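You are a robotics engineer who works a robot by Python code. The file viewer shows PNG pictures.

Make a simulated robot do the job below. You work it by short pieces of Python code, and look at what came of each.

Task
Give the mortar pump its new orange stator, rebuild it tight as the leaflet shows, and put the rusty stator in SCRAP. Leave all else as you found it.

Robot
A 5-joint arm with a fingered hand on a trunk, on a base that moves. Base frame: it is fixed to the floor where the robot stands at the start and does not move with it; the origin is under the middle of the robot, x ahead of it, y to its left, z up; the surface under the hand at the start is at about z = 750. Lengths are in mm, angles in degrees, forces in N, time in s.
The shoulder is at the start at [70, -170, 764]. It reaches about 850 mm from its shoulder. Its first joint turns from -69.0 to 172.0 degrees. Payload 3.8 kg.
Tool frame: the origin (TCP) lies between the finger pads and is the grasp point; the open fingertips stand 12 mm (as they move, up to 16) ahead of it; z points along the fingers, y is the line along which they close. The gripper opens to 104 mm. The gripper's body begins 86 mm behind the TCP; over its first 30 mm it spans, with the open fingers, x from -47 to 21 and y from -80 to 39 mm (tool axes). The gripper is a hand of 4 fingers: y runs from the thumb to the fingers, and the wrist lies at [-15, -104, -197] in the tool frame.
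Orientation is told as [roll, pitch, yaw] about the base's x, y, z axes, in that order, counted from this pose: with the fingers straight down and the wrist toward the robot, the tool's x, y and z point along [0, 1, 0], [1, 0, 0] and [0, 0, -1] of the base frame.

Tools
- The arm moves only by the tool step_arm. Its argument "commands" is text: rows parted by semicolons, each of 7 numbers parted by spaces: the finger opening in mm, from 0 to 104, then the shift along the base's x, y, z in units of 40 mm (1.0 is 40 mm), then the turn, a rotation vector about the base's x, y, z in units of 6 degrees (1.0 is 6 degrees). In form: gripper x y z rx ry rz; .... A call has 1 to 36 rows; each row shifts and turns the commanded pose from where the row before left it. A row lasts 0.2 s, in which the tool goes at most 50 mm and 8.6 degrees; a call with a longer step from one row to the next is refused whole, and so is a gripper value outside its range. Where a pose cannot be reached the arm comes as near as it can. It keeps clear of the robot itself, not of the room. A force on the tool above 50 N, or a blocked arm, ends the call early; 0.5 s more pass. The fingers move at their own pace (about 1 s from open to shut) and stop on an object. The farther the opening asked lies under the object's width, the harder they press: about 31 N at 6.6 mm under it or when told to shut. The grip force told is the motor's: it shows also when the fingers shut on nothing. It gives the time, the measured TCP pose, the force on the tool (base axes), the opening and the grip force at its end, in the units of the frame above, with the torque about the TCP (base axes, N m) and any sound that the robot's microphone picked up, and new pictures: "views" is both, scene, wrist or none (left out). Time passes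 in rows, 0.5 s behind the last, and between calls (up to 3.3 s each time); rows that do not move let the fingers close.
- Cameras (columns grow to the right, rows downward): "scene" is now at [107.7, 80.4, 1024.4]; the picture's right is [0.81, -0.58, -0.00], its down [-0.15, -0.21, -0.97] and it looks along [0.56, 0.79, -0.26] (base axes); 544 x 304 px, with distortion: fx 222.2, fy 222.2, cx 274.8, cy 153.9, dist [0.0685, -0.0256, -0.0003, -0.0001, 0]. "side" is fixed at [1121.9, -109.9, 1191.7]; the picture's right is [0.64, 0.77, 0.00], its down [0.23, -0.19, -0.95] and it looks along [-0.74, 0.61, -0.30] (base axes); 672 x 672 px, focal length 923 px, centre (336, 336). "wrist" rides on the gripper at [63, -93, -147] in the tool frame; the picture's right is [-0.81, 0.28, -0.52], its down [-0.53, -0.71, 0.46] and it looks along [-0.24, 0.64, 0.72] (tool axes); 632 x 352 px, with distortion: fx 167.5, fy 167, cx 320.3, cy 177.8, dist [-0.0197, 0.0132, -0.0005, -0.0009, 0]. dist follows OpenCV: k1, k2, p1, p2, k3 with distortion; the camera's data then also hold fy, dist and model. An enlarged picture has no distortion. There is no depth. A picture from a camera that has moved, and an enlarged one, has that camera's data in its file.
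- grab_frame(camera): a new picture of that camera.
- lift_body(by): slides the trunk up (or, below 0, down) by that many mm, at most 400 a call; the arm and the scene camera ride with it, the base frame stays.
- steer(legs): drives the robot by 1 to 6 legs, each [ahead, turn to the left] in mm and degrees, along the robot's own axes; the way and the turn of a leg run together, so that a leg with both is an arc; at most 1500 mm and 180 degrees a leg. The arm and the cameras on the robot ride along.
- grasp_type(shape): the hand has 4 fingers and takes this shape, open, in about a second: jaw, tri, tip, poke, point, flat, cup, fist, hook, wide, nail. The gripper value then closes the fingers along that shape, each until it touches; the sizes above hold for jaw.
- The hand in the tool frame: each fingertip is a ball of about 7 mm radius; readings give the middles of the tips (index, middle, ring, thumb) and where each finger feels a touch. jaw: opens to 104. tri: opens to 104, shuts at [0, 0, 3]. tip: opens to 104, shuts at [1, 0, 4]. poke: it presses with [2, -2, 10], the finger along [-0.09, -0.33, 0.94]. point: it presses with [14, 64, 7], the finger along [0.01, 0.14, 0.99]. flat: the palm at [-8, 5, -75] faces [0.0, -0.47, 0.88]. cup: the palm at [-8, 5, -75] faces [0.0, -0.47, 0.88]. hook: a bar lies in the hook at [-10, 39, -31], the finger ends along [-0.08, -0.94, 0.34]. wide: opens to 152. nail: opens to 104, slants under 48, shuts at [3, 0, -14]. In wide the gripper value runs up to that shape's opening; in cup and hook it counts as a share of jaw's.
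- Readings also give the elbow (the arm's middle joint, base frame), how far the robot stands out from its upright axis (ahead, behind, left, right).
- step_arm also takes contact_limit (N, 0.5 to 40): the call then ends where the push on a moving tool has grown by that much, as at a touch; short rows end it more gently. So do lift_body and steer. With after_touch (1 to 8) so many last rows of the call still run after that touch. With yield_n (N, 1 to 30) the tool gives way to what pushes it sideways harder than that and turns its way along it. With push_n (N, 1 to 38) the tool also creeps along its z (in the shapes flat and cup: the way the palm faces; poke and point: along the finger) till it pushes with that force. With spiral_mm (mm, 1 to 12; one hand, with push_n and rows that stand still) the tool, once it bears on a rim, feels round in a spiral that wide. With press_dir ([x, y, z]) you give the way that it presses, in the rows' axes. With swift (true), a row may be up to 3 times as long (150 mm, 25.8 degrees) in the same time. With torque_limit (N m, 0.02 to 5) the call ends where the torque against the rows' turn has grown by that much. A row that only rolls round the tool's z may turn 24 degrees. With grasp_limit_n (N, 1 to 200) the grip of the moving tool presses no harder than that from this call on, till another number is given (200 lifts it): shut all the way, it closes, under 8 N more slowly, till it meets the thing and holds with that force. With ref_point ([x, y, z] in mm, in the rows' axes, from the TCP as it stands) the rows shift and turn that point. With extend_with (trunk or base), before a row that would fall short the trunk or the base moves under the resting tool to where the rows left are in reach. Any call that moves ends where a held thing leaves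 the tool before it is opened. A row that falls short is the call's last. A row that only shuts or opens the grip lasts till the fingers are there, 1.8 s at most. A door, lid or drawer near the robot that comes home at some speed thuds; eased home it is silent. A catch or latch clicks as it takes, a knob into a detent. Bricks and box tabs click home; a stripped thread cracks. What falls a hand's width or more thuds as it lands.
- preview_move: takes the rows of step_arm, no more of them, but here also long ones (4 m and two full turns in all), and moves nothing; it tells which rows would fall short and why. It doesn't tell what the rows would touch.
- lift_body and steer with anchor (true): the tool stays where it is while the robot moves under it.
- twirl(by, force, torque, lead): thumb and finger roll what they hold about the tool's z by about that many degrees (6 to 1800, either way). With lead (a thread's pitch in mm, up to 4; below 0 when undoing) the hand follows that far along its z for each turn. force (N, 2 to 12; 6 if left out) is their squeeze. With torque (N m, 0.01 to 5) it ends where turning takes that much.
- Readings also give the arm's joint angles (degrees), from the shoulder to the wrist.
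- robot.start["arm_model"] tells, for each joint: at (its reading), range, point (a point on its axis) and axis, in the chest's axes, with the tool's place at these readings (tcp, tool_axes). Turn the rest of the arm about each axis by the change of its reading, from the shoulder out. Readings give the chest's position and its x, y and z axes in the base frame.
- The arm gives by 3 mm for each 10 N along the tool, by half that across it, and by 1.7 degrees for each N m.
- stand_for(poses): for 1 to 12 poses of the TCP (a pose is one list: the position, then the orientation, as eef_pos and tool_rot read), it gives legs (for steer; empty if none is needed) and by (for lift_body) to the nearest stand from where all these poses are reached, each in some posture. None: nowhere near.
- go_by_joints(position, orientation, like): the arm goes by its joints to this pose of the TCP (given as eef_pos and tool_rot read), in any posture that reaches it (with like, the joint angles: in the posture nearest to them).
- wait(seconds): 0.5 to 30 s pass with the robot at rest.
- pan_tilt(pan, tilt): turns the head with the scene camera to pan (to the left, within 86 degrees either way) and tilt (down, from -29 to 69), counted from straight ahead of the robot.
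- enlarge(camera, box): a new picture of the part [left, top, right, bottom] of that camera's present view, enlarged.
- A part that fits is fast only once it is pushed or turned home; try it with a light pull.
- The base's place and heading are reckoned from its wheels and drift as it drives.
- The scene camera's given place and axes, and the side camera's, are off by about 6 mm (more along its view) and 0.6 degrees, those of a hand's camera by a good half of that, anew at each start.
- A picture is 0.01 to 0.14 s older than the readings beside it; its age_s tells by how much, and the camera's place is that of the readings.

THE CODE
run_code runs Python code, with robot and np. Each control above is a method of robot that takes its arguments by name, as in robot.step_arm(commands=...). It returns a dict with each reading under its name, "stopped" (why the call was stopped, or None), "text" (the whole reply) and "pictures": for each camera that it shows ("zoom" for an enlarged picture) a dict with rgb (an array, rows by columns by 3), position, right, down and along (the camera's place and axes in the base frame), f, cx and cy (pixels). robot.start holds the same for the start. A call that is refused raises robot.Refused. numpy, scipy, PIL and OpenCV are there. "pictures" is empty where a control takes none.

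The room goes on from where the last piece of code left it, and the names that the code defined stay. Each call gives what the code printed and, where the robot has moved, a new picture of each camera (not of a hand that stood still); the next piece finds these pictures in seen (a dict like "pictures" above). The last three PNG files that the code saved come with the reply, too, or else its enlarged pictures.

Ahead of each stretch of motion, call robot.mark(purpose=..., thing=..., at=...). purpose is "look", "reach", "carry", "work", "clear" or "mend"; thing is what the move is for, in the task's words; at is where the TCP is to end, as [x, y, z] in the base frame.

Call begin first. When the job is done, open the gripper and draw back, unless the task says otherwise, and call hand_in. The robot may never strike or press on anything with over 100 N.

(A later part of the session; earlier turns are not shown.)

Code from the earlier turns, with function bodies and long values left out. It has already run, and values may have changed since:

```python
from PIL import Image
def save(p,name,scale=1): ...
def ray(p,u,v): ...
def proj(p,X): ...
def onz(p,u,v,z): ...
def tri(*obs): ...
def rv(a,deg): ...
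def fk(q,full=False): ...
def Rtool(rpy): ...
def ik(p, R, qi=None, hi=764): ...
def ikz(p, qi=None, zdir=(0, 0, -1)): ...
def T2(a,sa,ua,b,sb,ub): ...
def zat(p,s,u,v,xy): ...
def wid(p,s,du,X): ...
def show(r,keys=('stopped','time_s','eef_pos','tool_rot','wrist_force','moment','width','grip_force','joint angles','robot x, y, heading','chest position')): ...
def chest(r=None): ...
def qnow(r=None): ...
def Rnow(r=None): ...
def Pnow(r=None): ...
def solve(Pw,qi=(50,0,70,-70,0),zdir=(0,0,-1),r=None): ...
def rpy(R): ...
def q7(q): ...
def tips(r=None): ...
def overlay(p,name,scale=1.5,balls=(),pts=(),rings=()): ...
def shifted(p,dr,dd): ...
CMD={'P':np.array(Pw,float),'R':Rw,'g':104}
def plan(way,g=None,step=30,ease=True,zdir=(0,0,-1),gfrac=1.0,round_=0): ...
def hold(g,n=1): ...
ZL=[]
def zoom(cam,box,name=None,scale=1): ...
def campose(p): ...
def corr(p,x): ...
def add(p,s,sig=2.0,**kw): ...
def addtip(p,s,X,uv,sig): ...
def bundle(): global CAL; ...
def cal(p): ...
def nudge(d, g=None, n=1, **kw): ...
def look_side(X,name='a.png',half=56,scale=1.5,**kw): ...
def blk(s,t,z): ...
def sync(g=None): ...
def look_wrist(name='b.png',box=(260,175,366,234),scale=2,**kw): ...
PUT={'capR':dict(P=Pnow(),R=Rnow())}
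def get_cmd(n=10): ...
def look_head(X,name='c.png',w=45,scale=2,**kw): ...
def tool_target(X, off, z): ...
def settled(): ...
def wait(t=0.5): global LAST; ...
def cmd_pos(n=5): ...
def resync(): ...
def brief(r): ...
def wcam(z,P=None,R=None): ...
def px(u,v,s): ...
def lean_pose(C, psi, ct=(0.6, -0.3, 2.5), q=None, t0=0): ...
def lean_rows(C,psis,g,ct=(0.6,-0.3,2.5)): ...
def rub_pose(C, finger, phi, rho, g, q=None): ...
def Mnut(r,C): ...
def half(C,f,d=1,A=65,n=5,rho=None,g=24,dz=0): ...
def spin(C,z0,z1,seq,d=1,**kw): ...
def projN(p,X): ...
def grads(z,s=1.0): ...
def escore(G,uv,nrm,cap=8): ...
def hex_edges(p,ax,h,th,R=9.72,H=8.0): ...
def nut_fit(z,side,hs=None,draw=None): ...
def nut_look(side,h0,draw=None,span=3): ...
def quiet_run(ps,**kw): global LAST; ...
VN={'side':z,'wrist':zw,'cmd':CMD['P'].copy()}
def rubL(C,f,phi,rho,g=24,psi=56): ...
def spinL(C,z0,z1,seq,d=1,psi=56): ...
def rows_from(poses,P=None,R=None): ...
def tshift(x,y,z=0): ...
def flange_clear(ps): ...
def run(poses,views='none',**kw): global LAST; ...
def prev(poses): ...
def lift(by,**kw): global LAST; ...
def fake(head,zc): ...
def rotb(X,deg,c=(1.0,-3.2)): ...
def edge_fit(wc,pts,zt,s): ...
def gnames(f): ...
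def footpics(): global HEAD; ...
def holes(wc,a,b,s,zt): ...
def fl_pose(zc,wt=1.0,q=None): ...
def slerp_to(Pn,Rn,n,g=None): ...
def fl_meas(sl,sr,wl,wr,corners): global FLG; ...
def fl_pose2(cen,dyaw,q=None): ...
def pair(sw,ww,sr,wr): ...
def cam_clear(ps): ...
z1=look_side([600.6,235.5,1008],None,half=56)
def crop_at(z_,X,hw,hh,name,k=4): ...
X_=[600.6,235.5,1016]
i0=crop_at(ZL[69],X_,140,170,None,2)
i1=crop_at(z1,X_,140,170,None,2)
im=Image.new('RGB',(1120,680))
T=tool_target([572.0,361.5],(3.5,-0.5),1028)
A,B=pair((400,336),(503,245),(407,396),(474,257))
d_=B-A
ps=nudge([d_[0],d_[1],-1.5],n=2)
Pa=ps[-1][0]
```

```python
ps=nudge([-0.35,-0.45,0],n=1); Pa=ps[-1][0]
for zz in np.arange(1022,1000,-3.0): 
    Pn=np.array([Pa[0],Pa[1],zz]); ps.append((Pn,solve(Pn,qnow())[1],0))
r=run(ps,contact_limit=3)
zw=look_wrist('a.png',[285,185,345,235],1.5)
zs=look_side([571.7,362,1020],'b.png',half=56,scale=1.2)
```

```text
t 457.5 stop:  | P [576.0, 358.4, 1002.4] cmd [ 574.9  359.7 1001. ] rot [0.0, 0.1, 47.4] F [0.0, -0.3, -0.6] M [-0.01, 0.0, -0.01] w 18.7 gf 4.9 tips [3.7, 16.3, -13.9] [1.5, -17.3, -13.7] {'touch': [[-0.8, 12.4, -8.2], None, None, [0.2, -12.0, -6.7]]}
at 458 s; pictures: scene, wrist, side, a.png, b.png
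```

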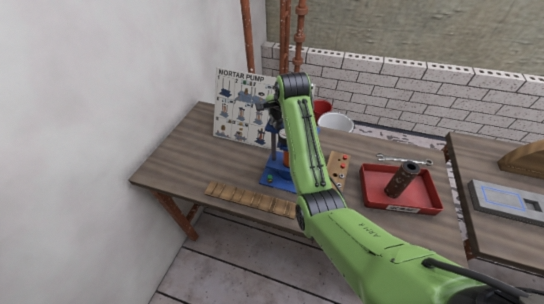

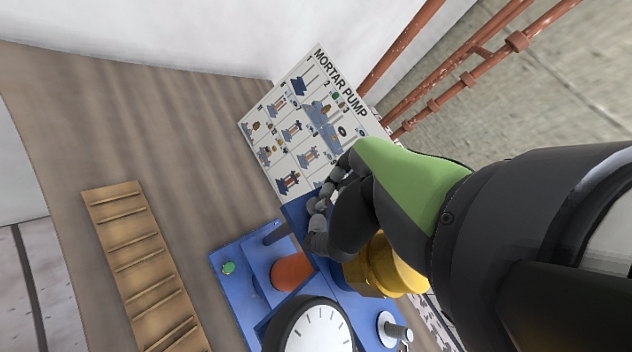

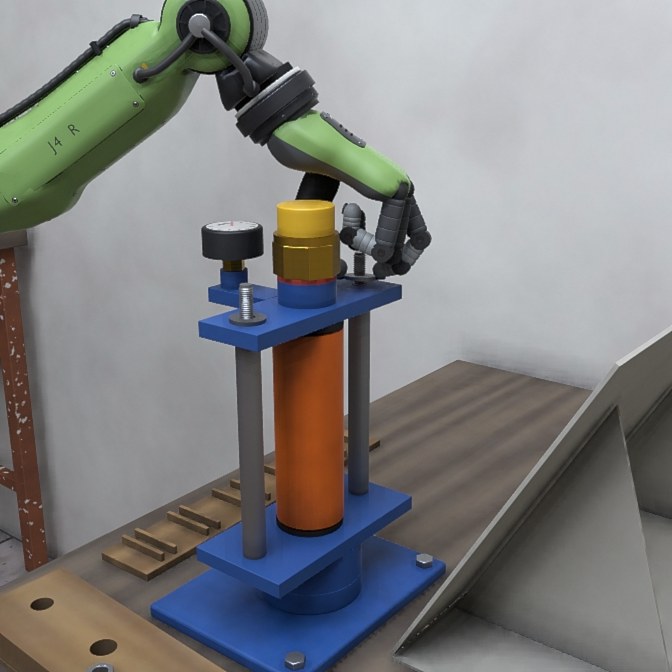

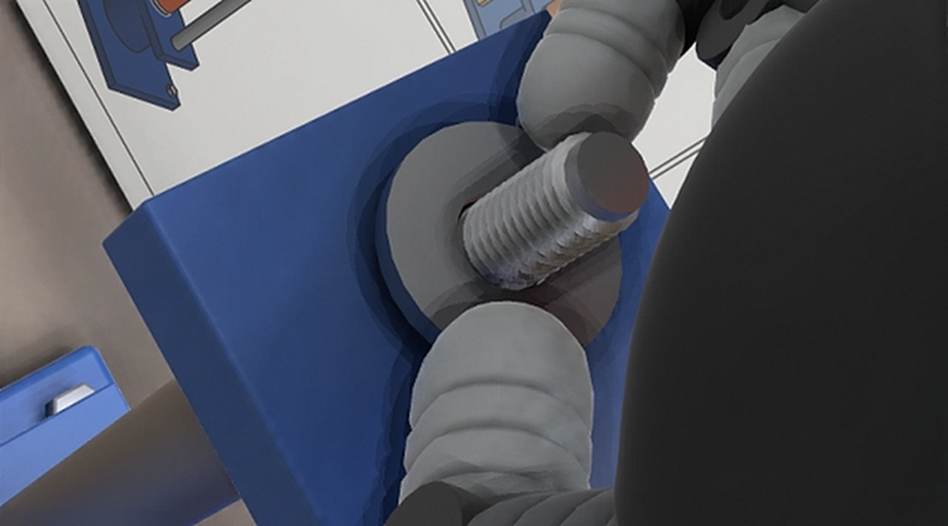

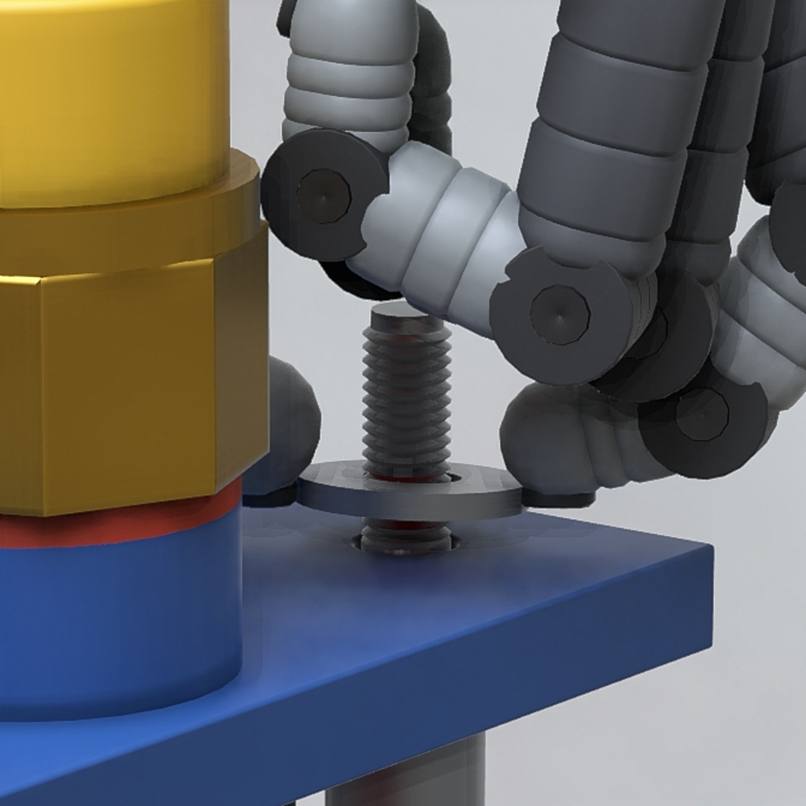

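```python
ps=nudge([-0.55,-0.6,0],n=1); Pa=ps[-1][0]
for zz in (999.5,998,996.5,995,993.5): 
    Pn=np.array([Pa[0],Pa[1],zz]); ps.append((Pn,solve(Pn,qnow())[1],0))
r=run(ps,contact_limit=3)
z0_=look_side([571.7,362,1020],'c.png',half=56,scale=1.2)
robot.mark(purpose='clear',thing='washer',at=[574,359,1090])
run(hold(34,1))
zw=look_wrist('a.png',[285,185,345,235],1.5)
zs=look_side([571.7,362,1020],'b.png',half=56,scale=1.2)
```

```text
t 459.4 stop: stopped in row 6: the force on the tool changed by as much as was asked; the commanded pos | P [574.8, 358.3, 997.6] cmd [574.3 359.1 996.9] rot [0.0, 0.0, 47.4] F [-0.4, -0.3, 0.0] M [0.02, -0.03, 0.01] w 19.4 gf 5.3 tips [2.6, 17.1, -13.7] [1.5, -17.3, -13.7] {'touch': [[0.6, 11.6, -7.9], None, None, [-0.6, -12.4, -8.3]]}
t 460.8 stop:  | P [575.0, 358.3, 997.3] cmd [574.3 359.1 996.9] rot [0.0, 0.1, 47.4] F [0.0, 0.7, -0.3] M [-0.01, 0.01, 0.01] w 33.7 gf 0.1 tips [2.7, 23.7, -13.1] [1.8, -25.4, -15.6] {'mean force': [0.09, -0.1, 0.4]}
at 461 s; pictures: scene, wrist, side, c.png, a.png, b.png
```

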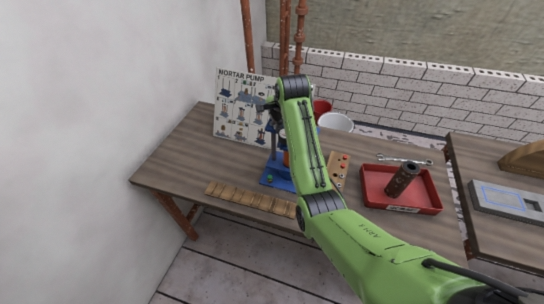

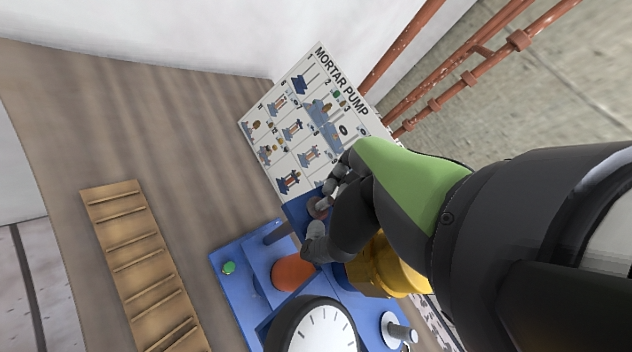

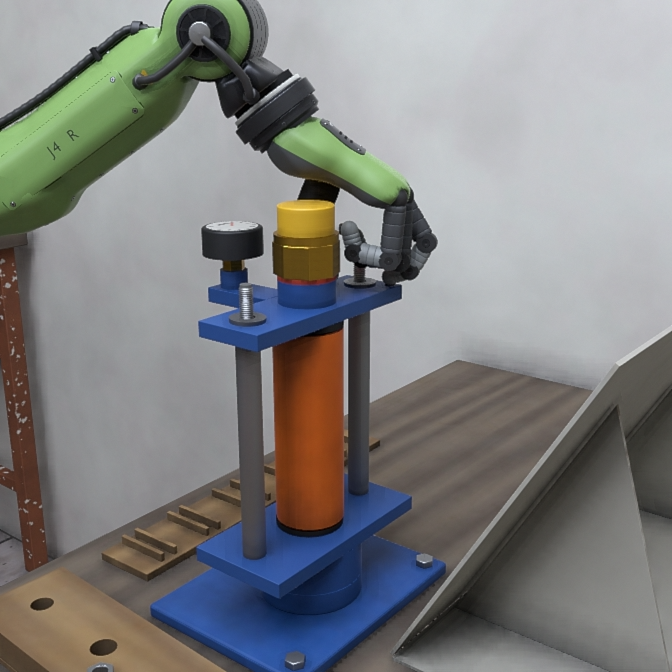

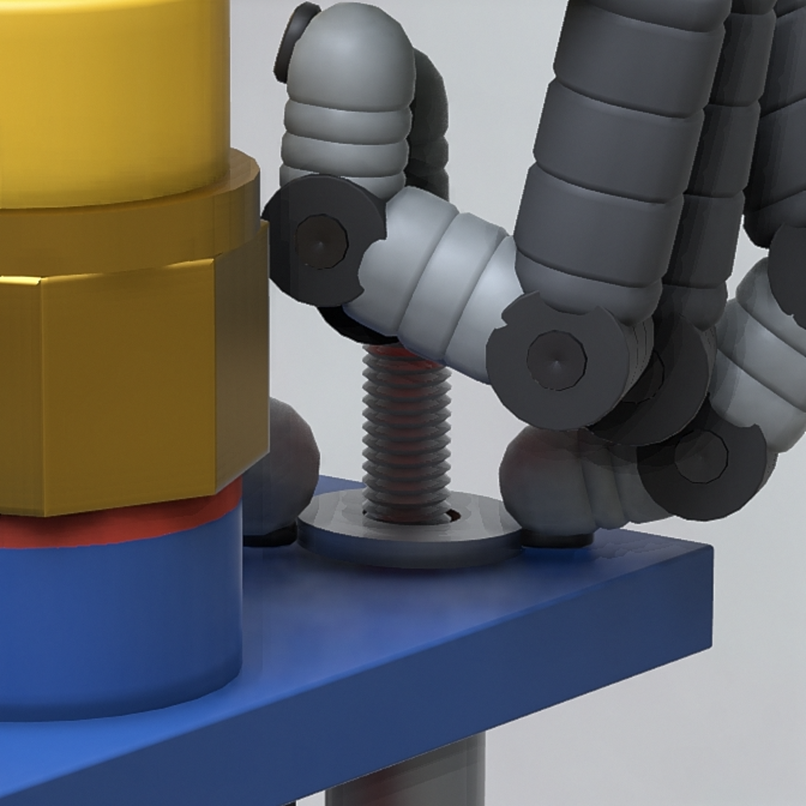

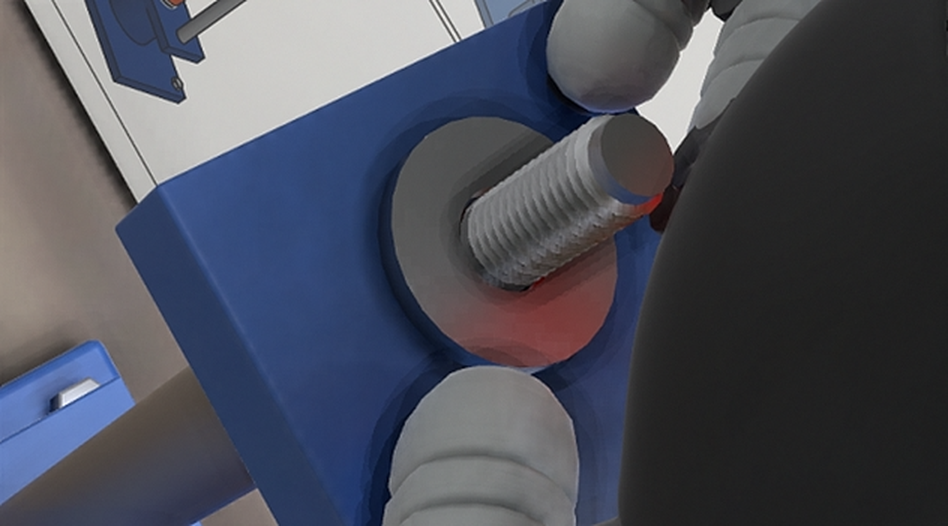

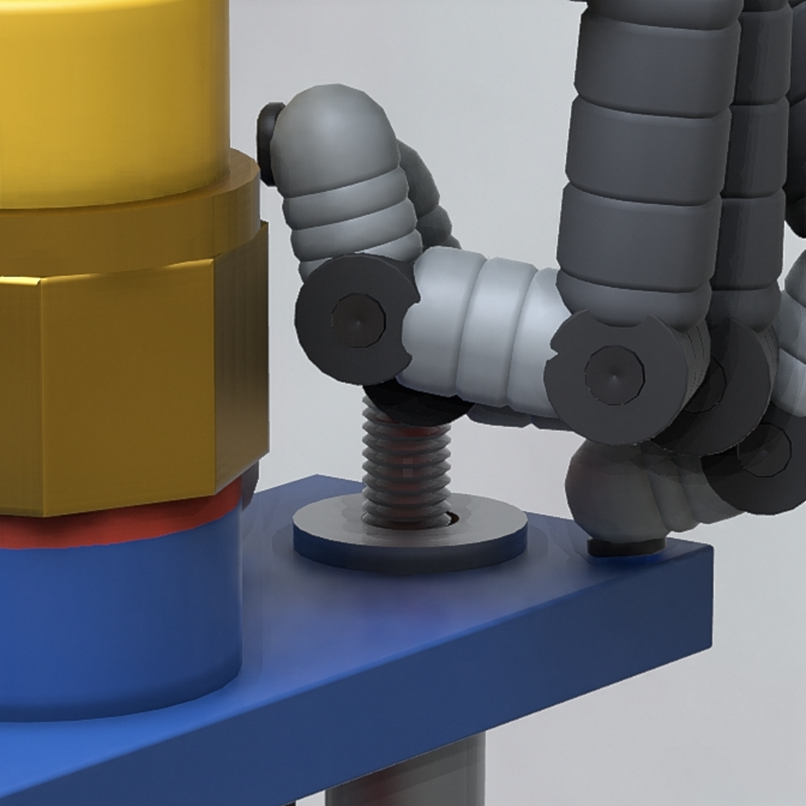

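```python
X_=[571.7,362,1014]
i0=crop_at(ZL[80],X_,140,150,None,2); i1=crop_at(zs,X_,140,150,None,2)
im=Image.new('RGB',(1120,600)); im.paste(i0,(0,0)); im.paste(i1,(560,0)); im.save('a.png')
```

```text
at 461 s; pictures: a.png
```

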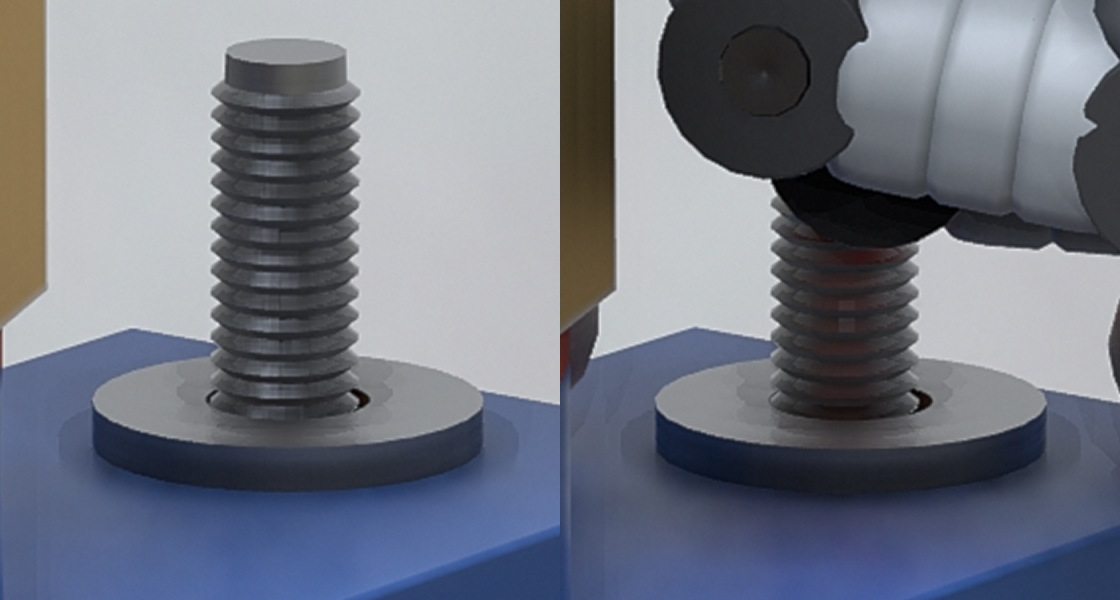

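```python
T=np.array([604.0,232.2])
ps=plan([[574.5,359,1088],[588,298,1094],[T[0],T[1],1088],[T[0],T[1],1003]],g=33,step=38,round_=30)
for p in ps: print(p[0],end=' ')
print()
if prev(ps):
    robot.mark(purpose='mend',thing='washer',at=[604,232,998])
    run(ps[:-2]); r=run(ps[-2:]+[(np.array([T[0],T[1],zz]),ps[-1][1],33) for zz in (1000.5,998.2)],contact_limit=3)
    zw=look_wrist('a.png',[285,185,345,235],1.5)
    zs=look_side([600,235,1020],'b.png',half=56,scale=1.2)
```

```text
[ 574.4  359.1 1007.5] [ 574.4  359.1 1022.9] [ 574.4  359.1 1046.6] [ 575.7  353.7 1078.2] [ 583.4  319.  1091.8] [ 592.9  278.  1092. ] [ 601.8  241.4 1082.7] [ 604.   232.2 1052.6] [ 604.   232.2 1028.9] [ 604.   232.2 1013.5] [ 604.   232.2 1003. ] 
every row is in reach
t 463.0 stop:  | P [604.7, 232.6, 1030.0] cmd [ 604.   232.2 1028.9] rot [0.1, -0.1, 25.5] F [-0.2, -0.3, 0.2] M [0.02, 0.01, 0.01] w 33.7 gf 0.1 tips [2.7, 23.7, -13.1] [1.8, -25.4, -15.6] {}
t 464.9 stop:  | P [604.8, 232.2, 998.0] cmd [604.  232.2 998.2] rot [0.2, 0.1, 25.6] F [0.0, 0.6, 0.7] M [-0.01, 0.0, -0.01] w 33.7 gf 0.0 tips [2.7, 23.7, -13.1] [1.8, -25.4, -15.6] {}
at 465 s; pictures: scene, wrist, side, a.png, b.png
```

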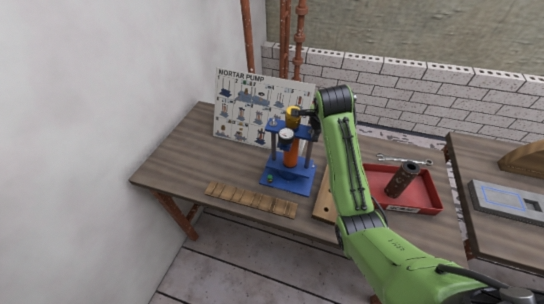

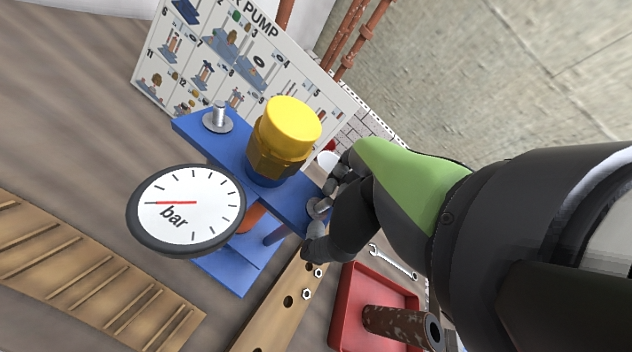

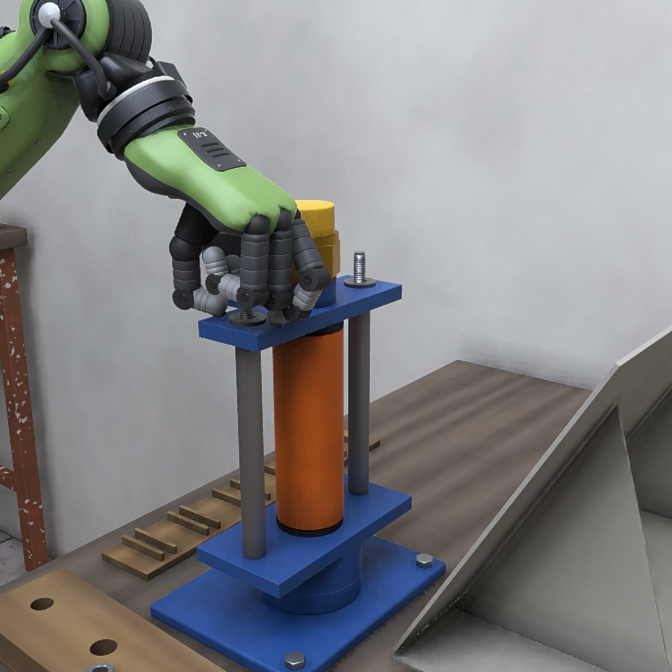

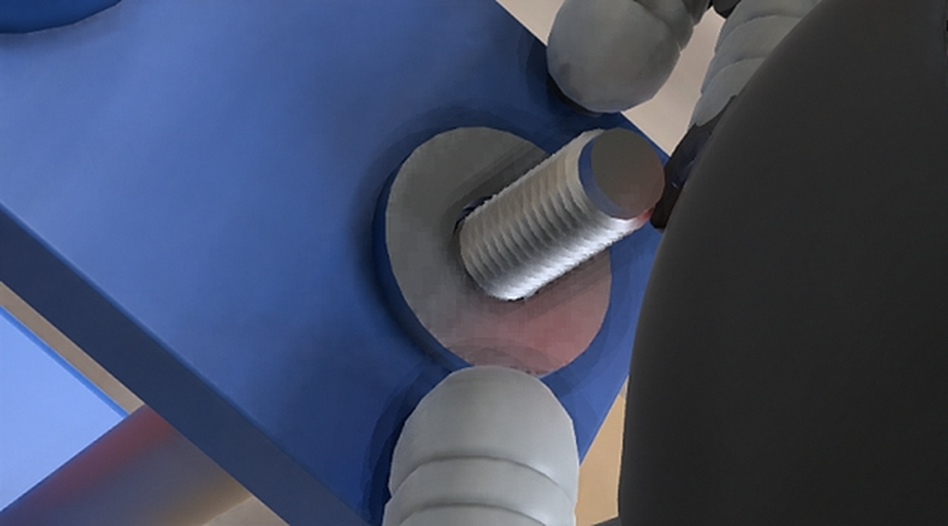

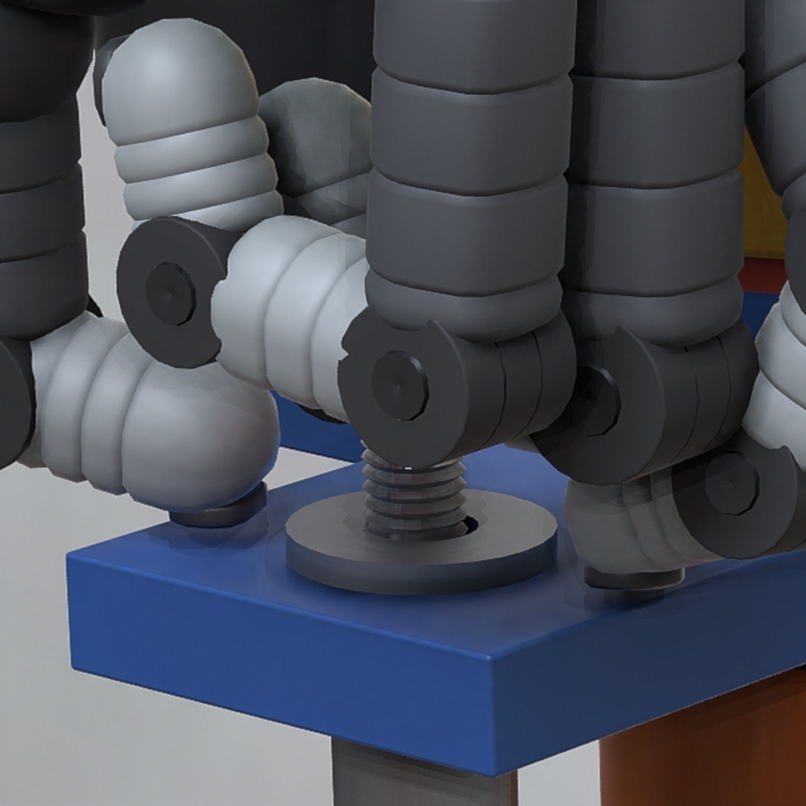

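```python
d_=CMD['R']@np.array([0,-10.,0]); d_[2]=-0.6
r=run([(CMD['P']+d_*k/6,CMD['R'],33) for k in range(1,7)],contact_limit=2)
zs=look_side([600,235,1020],'b.png',half=56,scale=1.2)
X_=[600.6,235.5,1016]
i0=crop_at(ZL[69],X_,140,170,None,2); i1=crop_at(zs,X_,140,170,None,2)
im=Image.new('RGB',(1120,680)); im.paste(i0,(0,0)); im.paste(i1,(560,0)); im.save('a.png')
```

```text
t 466.6 stop:  | P [594.8, 227.1, 997.3] cmd [595.  227.9 997.6] rot [-0.1, -0.1, 25.8] F [0.7, -0.3, 1.2] M [-0.02, 0.0, -0.01] w 33.8 gf 0.0 tips [2.7, 23.7, -13.1] [1.8, -25.4, -15.6] {'touch': [[0.6, 19.8, -8.9], None, None, None]}
at 467 s; pictures: scene, wrist, side, b.png, a.png
```

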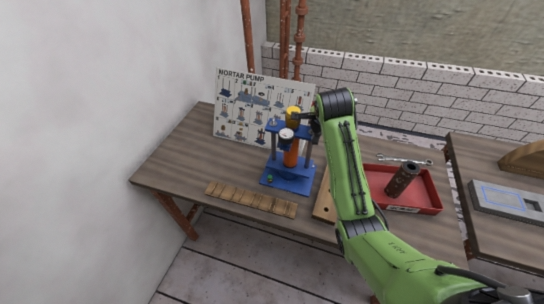

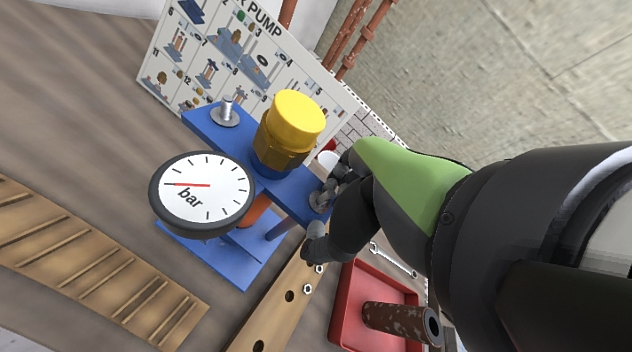

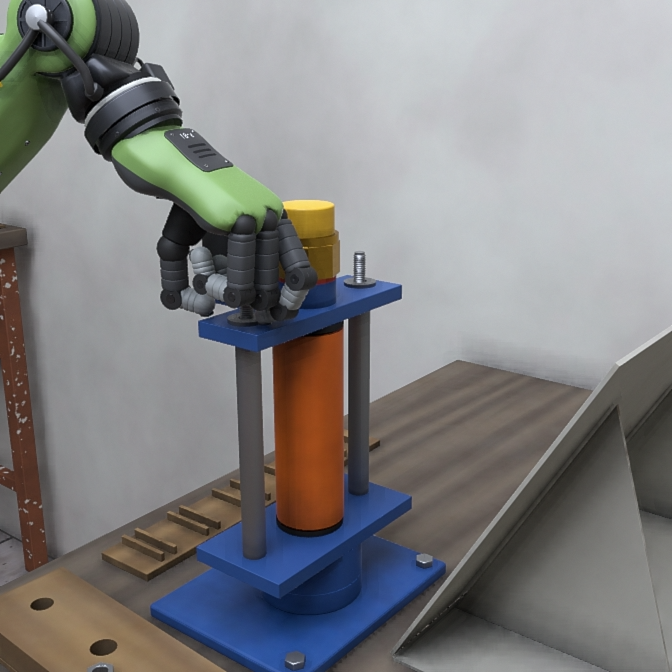

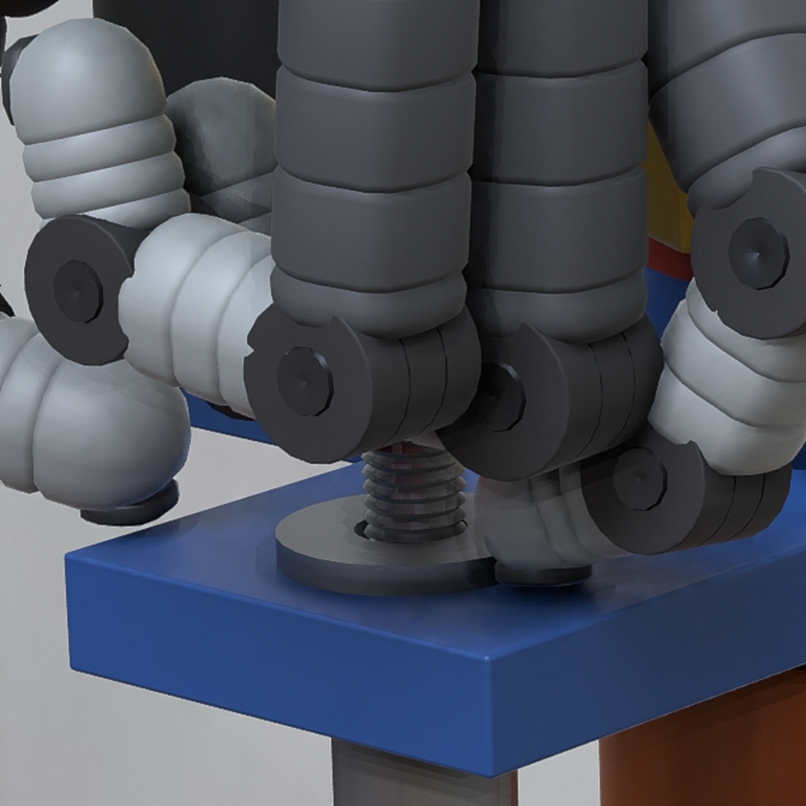

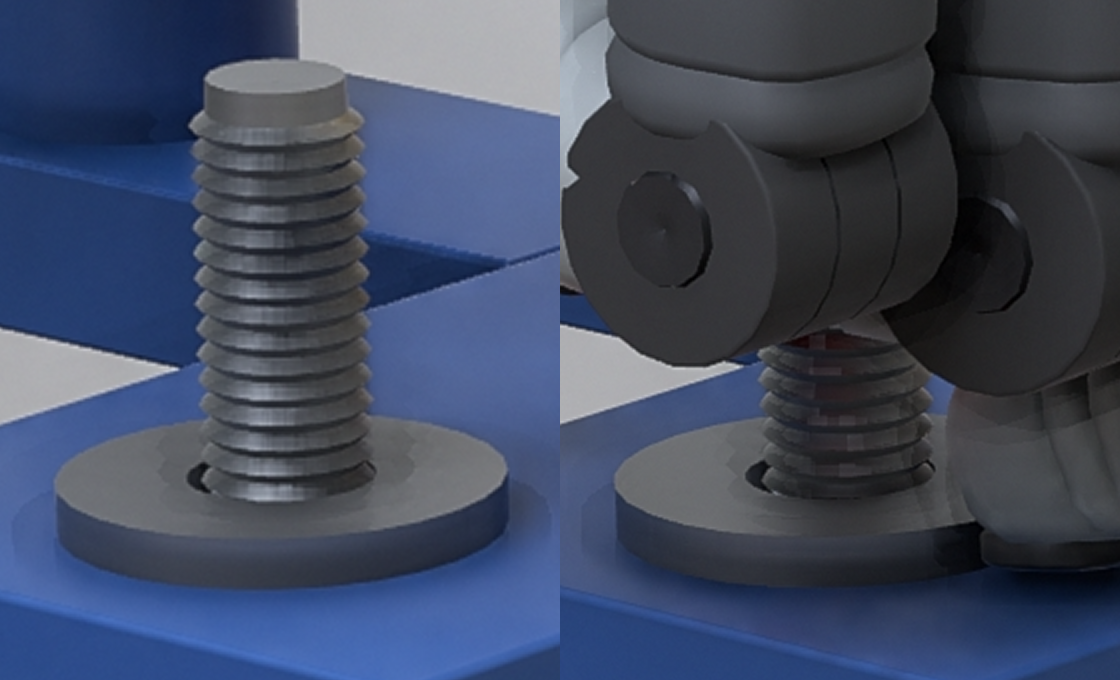

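```python
W=PUT['nutR']['cmd']; print(W,rpy(PUT['nutR']['R']))
Pa=CMD['P']+CMD['R']@np.array([0,5.,0]); 
ps=plan([[Pa[0],Pa[1],1003],[Pa[0],Pa[1],1040],[630,175,1035],[W[0],W[1],930],[W[0],W[1],845]],g=33,step=38,round_=15)
for p,c_ in zip(ps,cam_clear(ps)): print(p[0],c_,end=' | ')
print()
if prev(ps):
    robot.mark(purpose='reach',thing='nut',at=[float(v) for v in W])
    run(ps)
    r=robot.grasp_type(shape='tip'); LAST=r; CMD['g']=104; brief(r)
    zw=look_wrist('a.png',[245,175,351,264],1.5)
    save(PUT['nutR']['view'],'b.png',1.5)
    print(VN.keys()); save(VN['side'],'c.png',1.2)
```

```text
[656.6 108.1 792.1] [-0.  -0.2  8.1]
[ 599.5  230.  1006.3] 168 | [ 599.5  230.  1020.8] 181 | [ 603.7  222.4 1038.3] 196 | [ 618.2  196.3 1036.9] 189 | [ 633.1  167.2 1022.8] 171 | [641.8 145.4 988.6] 136 | [650.4 123.7 954.4] 103 | [656.5 108.5 921.5] 76 | [656.6 108.1 891.5] 57 | [656.6 108.1 869.8] 50 | [656.6 108.1 855.3] 50 | [656.6 108.1 845. ] 52 | 
every row is in reach
t 469.6 stop:  | P [655.5, 107.5, 844.9] cmd [656.6 108.1 845. ] rot [-0.2, 0.2, 5.0] F [0.4, -0.4, 0.4] M [0.03, -0.02, 0.01] w 32.8 gf 0.2 tips [1.7, 22.7, -13.4] [1.8, -25.4, -15.6] {}
t 470.4 stop:  | P [655.3, 107.4, 844.9] cmd [656.6 108.1 845. ] rot [-0.2, 0.2, 4.9] F [0.6, -0.4, 0.6] M [-0.02, 0.04, 0.03] w 94.5 gf 0.0 tips [0.3, 54.7, 3.5] [1.0, -57.3, 2.2] {}
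dict_keys(['side', 'wrist', 'cmd'])
at 471 s; pictures: scene, wrist, side, a.png, b.png, c.png
```

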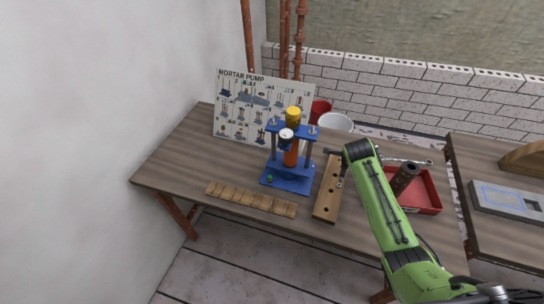

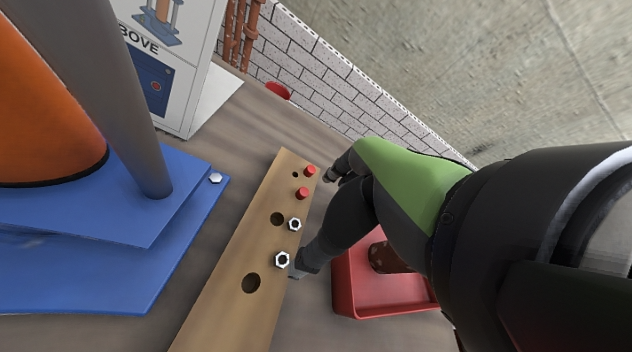

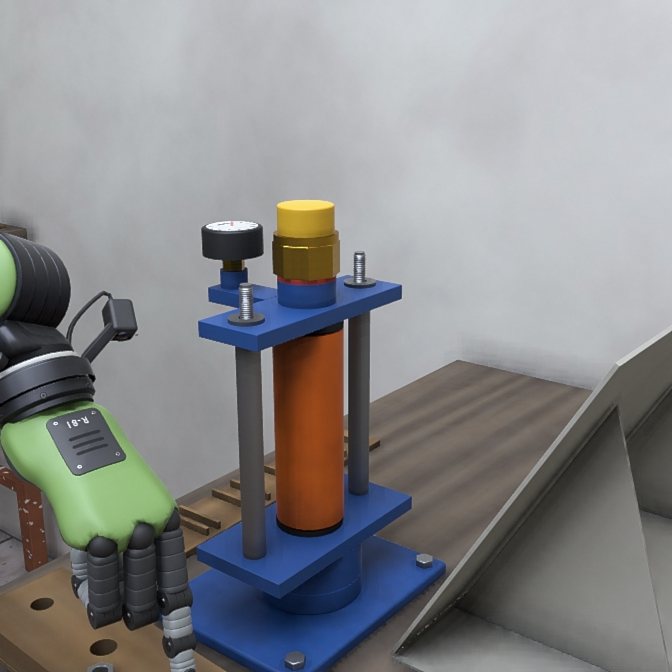

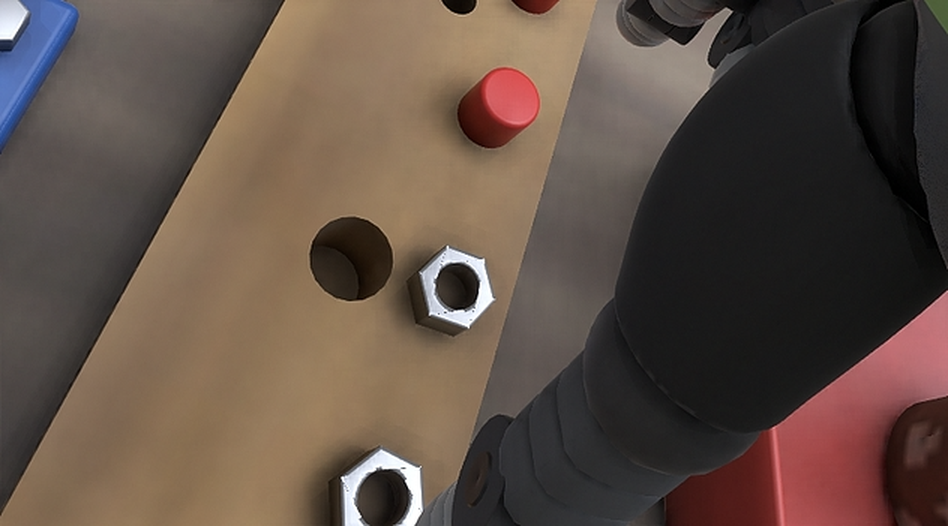

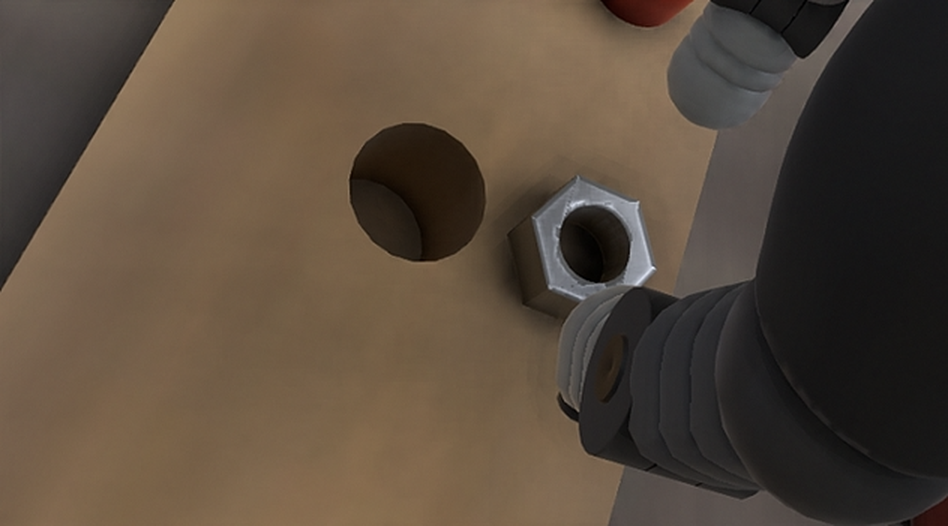

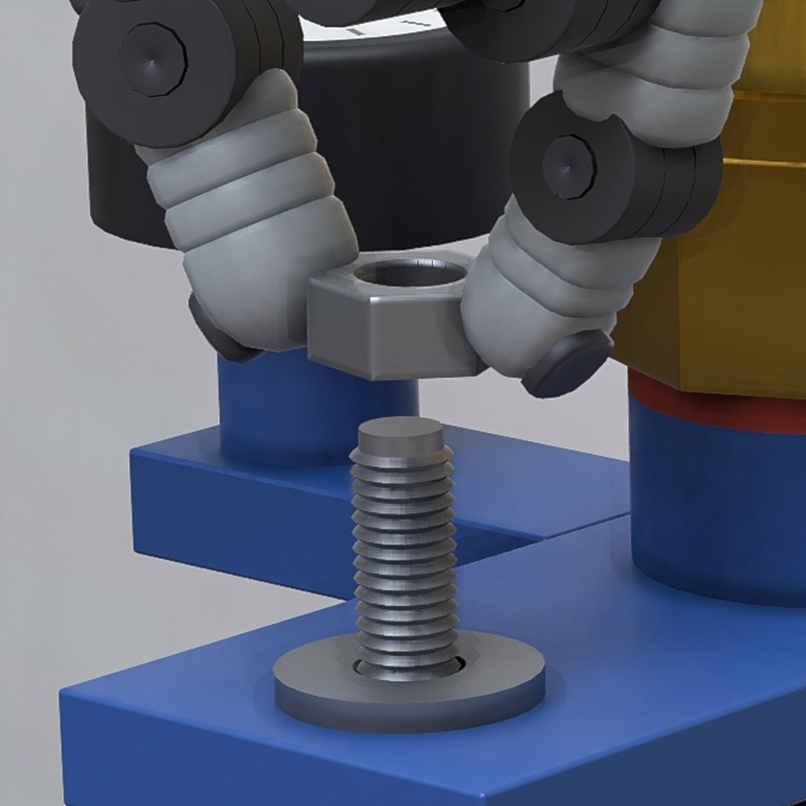

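```python
wc=wcam(zw,CMD['P'],CMD['R'])
cs_=np.array([onz(wc,*px(u,v,1.5),789) for u,v in [(448,245),(484,258),(495,298),(467,329),(430,316),(420,274)]]); XW=cs_.mean(0)
print(XW,np.degrees(np.arctan2(cs_[:,1]-XW[1],cs_[:,0]-XW[0]))%60,np.linalg.norm(cs_-XW,axis=1))
T=tool_target(XW,(0.3,-0.5),792); print(T,rpy(solve(T,qnow())[1]))
run(plan([[T[0],T[1],822]],g=28,step=8))
if LAST['width']>31: run(hold(28,1))
zw=look_wrist('a.png',[260,175,366,264],1.5)
c_=CMD['R'].T@(XW-CMD['P']); print(c_)
overlay(wcam(zw),'a.png',1.5,rings=[(c_,8.5),(c_,5.5)])
```

```text
[658.4 108.9 789. ] [42.5 44.6 45.3 41.3 44.6 44.9] [9.6 9.7 9.5 9.7 9.6 9.4]
[658.9 108.7 792. ] [-0.   0.   8.3]
t 472.3 stop:  | P [657.8, 108.8, 821.3] cmd [658.9 108.7 822. ] rot [0.1, 0.0, 6.5] F [0.0, 0.4, 0.3] M [-0.03, -0.01, 0.0] w 36.2 gf 3.9 tips [-0.4, 22.8, 3.4] [-0.1, -25.3, 3.5] {}
t 473.0 stop:  | P [657.7, 108.8, 821.3] cmd [658.9 108.7 822. ] rot [0.1, 0.0, 6.5] F [0.8, -0.3, -0.3] M [0.03, 0.01, -0.01] w 28.6 gf 0.1 tips [0.2, 18.2, 2.7] [0.3, -21.3, 2.2] {'mean force': [-0.05, 0.0, 0.07]}
[ 0.3 -0.5 33. ]
at 473 s; pictures: scene, wrist, side, a.png
```

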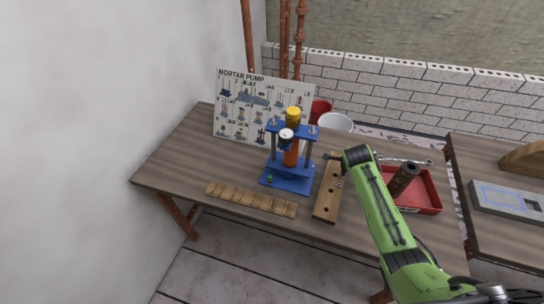

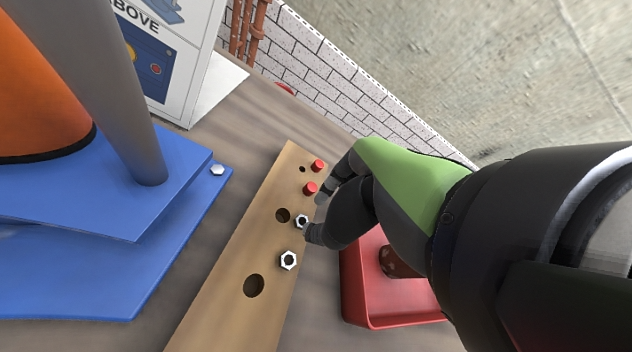

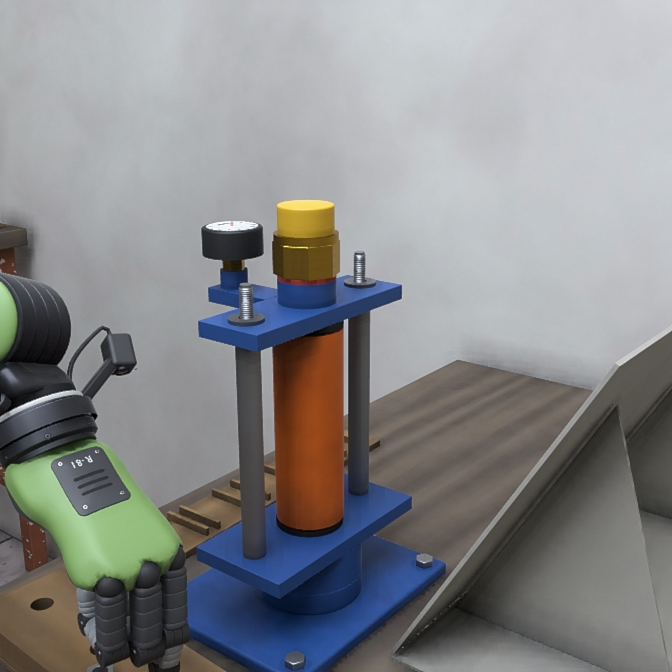

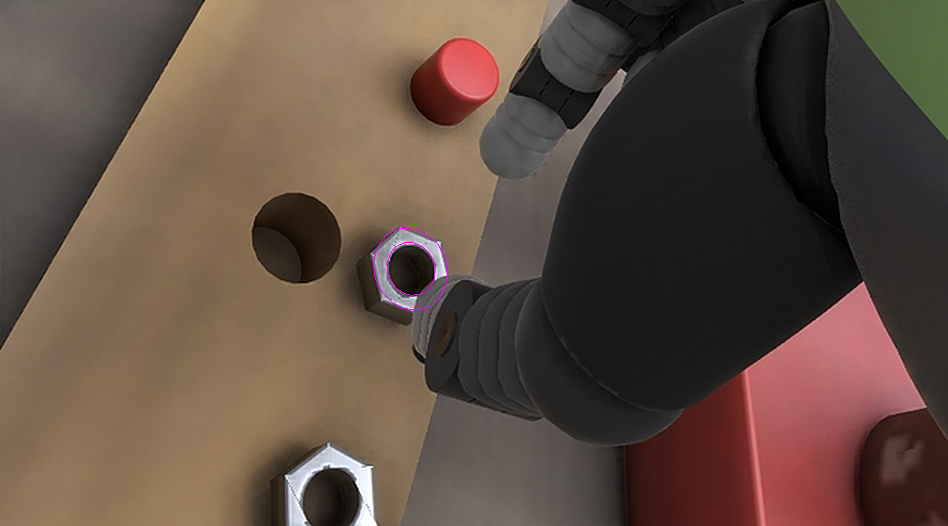

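```python
run(plan([[T[0],T[1],800]],g=28,step=14))
r=run(nudge([0,0,-12],n=4),contact_limit=2.5)
if r['stopped']:
    run(hold(0),grasp_limit_n=6,push_n=2)
    print(LAST['fingertips'],LAST.get('touch'))
    run(nudge([0,0,22],n=3))
zw=look_wrist('a.png',[285,185,345,235],1.5)
zs=look_side(CMD['P'],'b.png',half=56,scale=1.2)
```

```text
t 474.0 stop:  | P [658.5, 108.5, 800.0] cmd [658.9 108.7 800. ] rot [0.0, 0.1, 7.6] F [-0.5, 0.4, 0.1] M [0.02, -0.02, -0.01] w 27.1 gf 0.0 tips [0.7, 21.7, 3.8] [0.3, -22.1, 3.5] {}
t 475.5 stop: stopped in row 4: the force on the tool changed by as much as was asked; the commanded pos | P [658.5, 108.7, 792.8] cmd [658.9 108.9 792.7] rot [0.1, -0.1, 8.2] F [-0.4, 0.3, 0.2] M [0.02, -0.01, 0.0] w 26.8 gf 0.0 tips [0.3, 21.2, 4.0] [0.3, -22.1, 3.5] {'touch': [[2.2, 23.0, 13.7], None, None, None]}
t 476.8 stop:  | P [658.6, 108.6, 792.6] cmd [658.9 108.7 792.1] rot [0.1, 0.0, 8.1] F [0.2, -0.4, 2.3] M [-0.05, 0.0, -0.01] w 11.1 gf 5.9 tips [1.2, 12.0, 4.3] [0.5, -15.0, 3.0] {'touch': [[-0.7, 8.1, 5.0], None, None, [0.9, -8.9, 5.2]]}
[[1.2, 12.0, 4.3], [-9.5, -3.7, -50.3], [-24.7, -8.0, -59.1], [0.5, -15.0, 3.0]] [[-0.7, 8.1, 5.0], None, None, [0.9, -8.9, 5.2]]
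t 477.8 stop:  | P [659.0, 108.1, 814.6] cmd [658.9 108.7 814.1] rot [0.0, 0.0, 6.9] F [-0.7, 0.2, -0.8] M [0.01, 0.03, 0.05] w 9.1 gf 5.9 tips [0.8, 6.6, 2.9] [-0.5, -11.3, 1.6] {'touch': [[1.1, 2.6, 5.0], None, None, [-0.5, -13.0, 11.1]]}
at 478 s; pictures: scene, wrist, side, a.png, b.png
```

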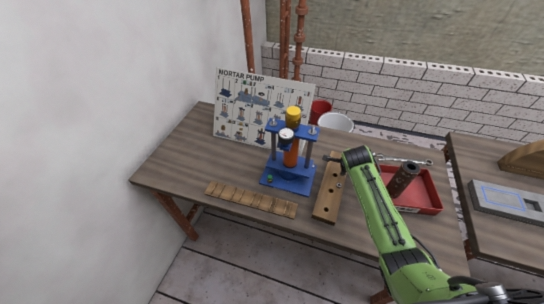

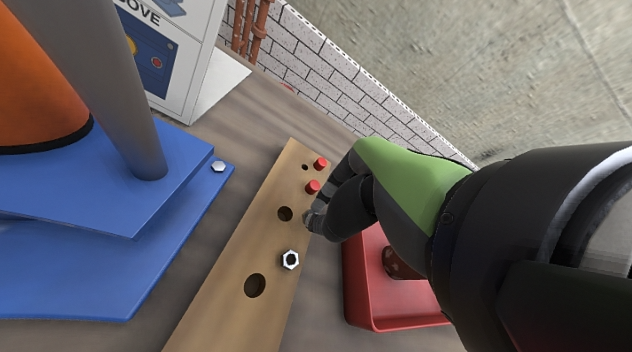

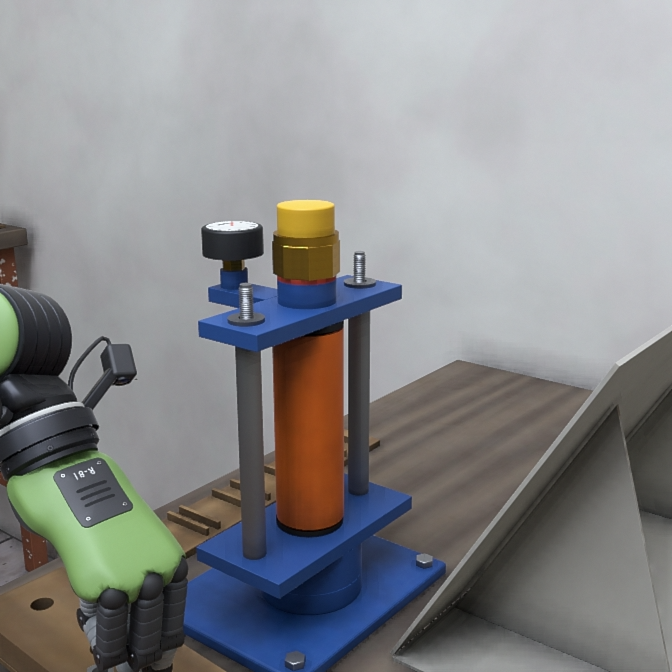

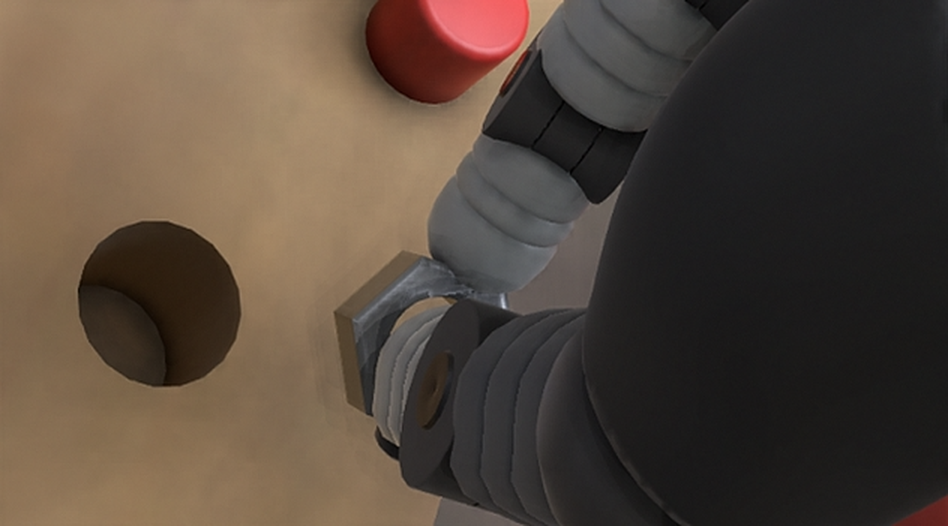

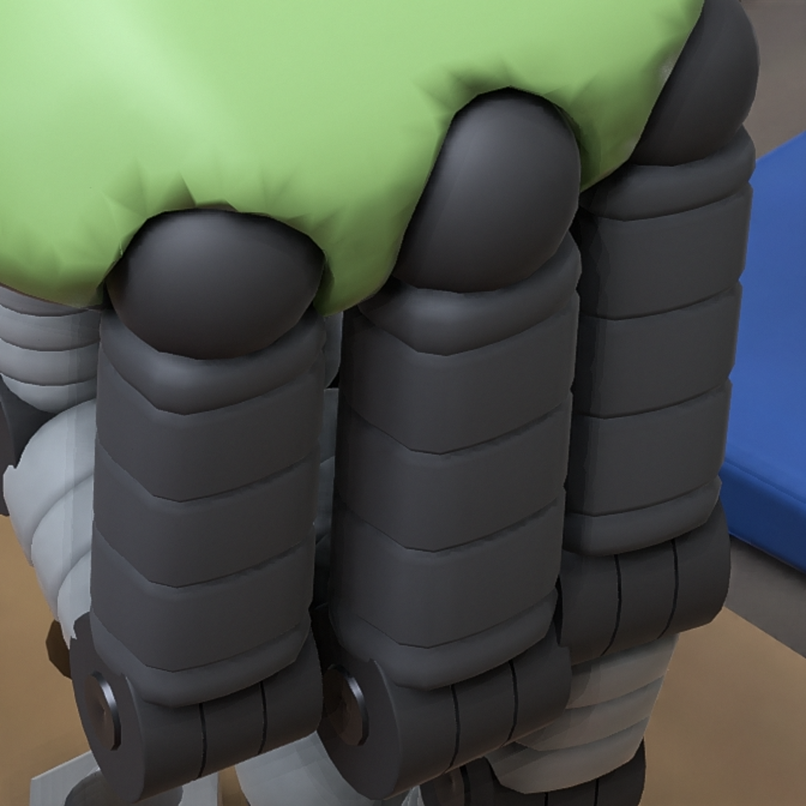

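```python
HEAD=robot.grab_frame(camera='scene')['pictures']['scene']; HEAD['cam']='scene'
zh=look_head([658,109,800],'c.png',w=24,scale=2)
zw=look_wrist('a.png',[260,175,366,264],1.5)
print(LAST['fingertips'],LAST['touch'])
```

```text
[[0.8, 6.6, 2.9], [-8.1, -2.5, -58.0], [-25.8, -5.3, -65.7], [-0.5, -11.3, 1.6]] [[1.1, 2.6, 5.0], None, None, [-0.5, -13.0, 11.1]]
at 478 s; pictures: c.png, a.png
```

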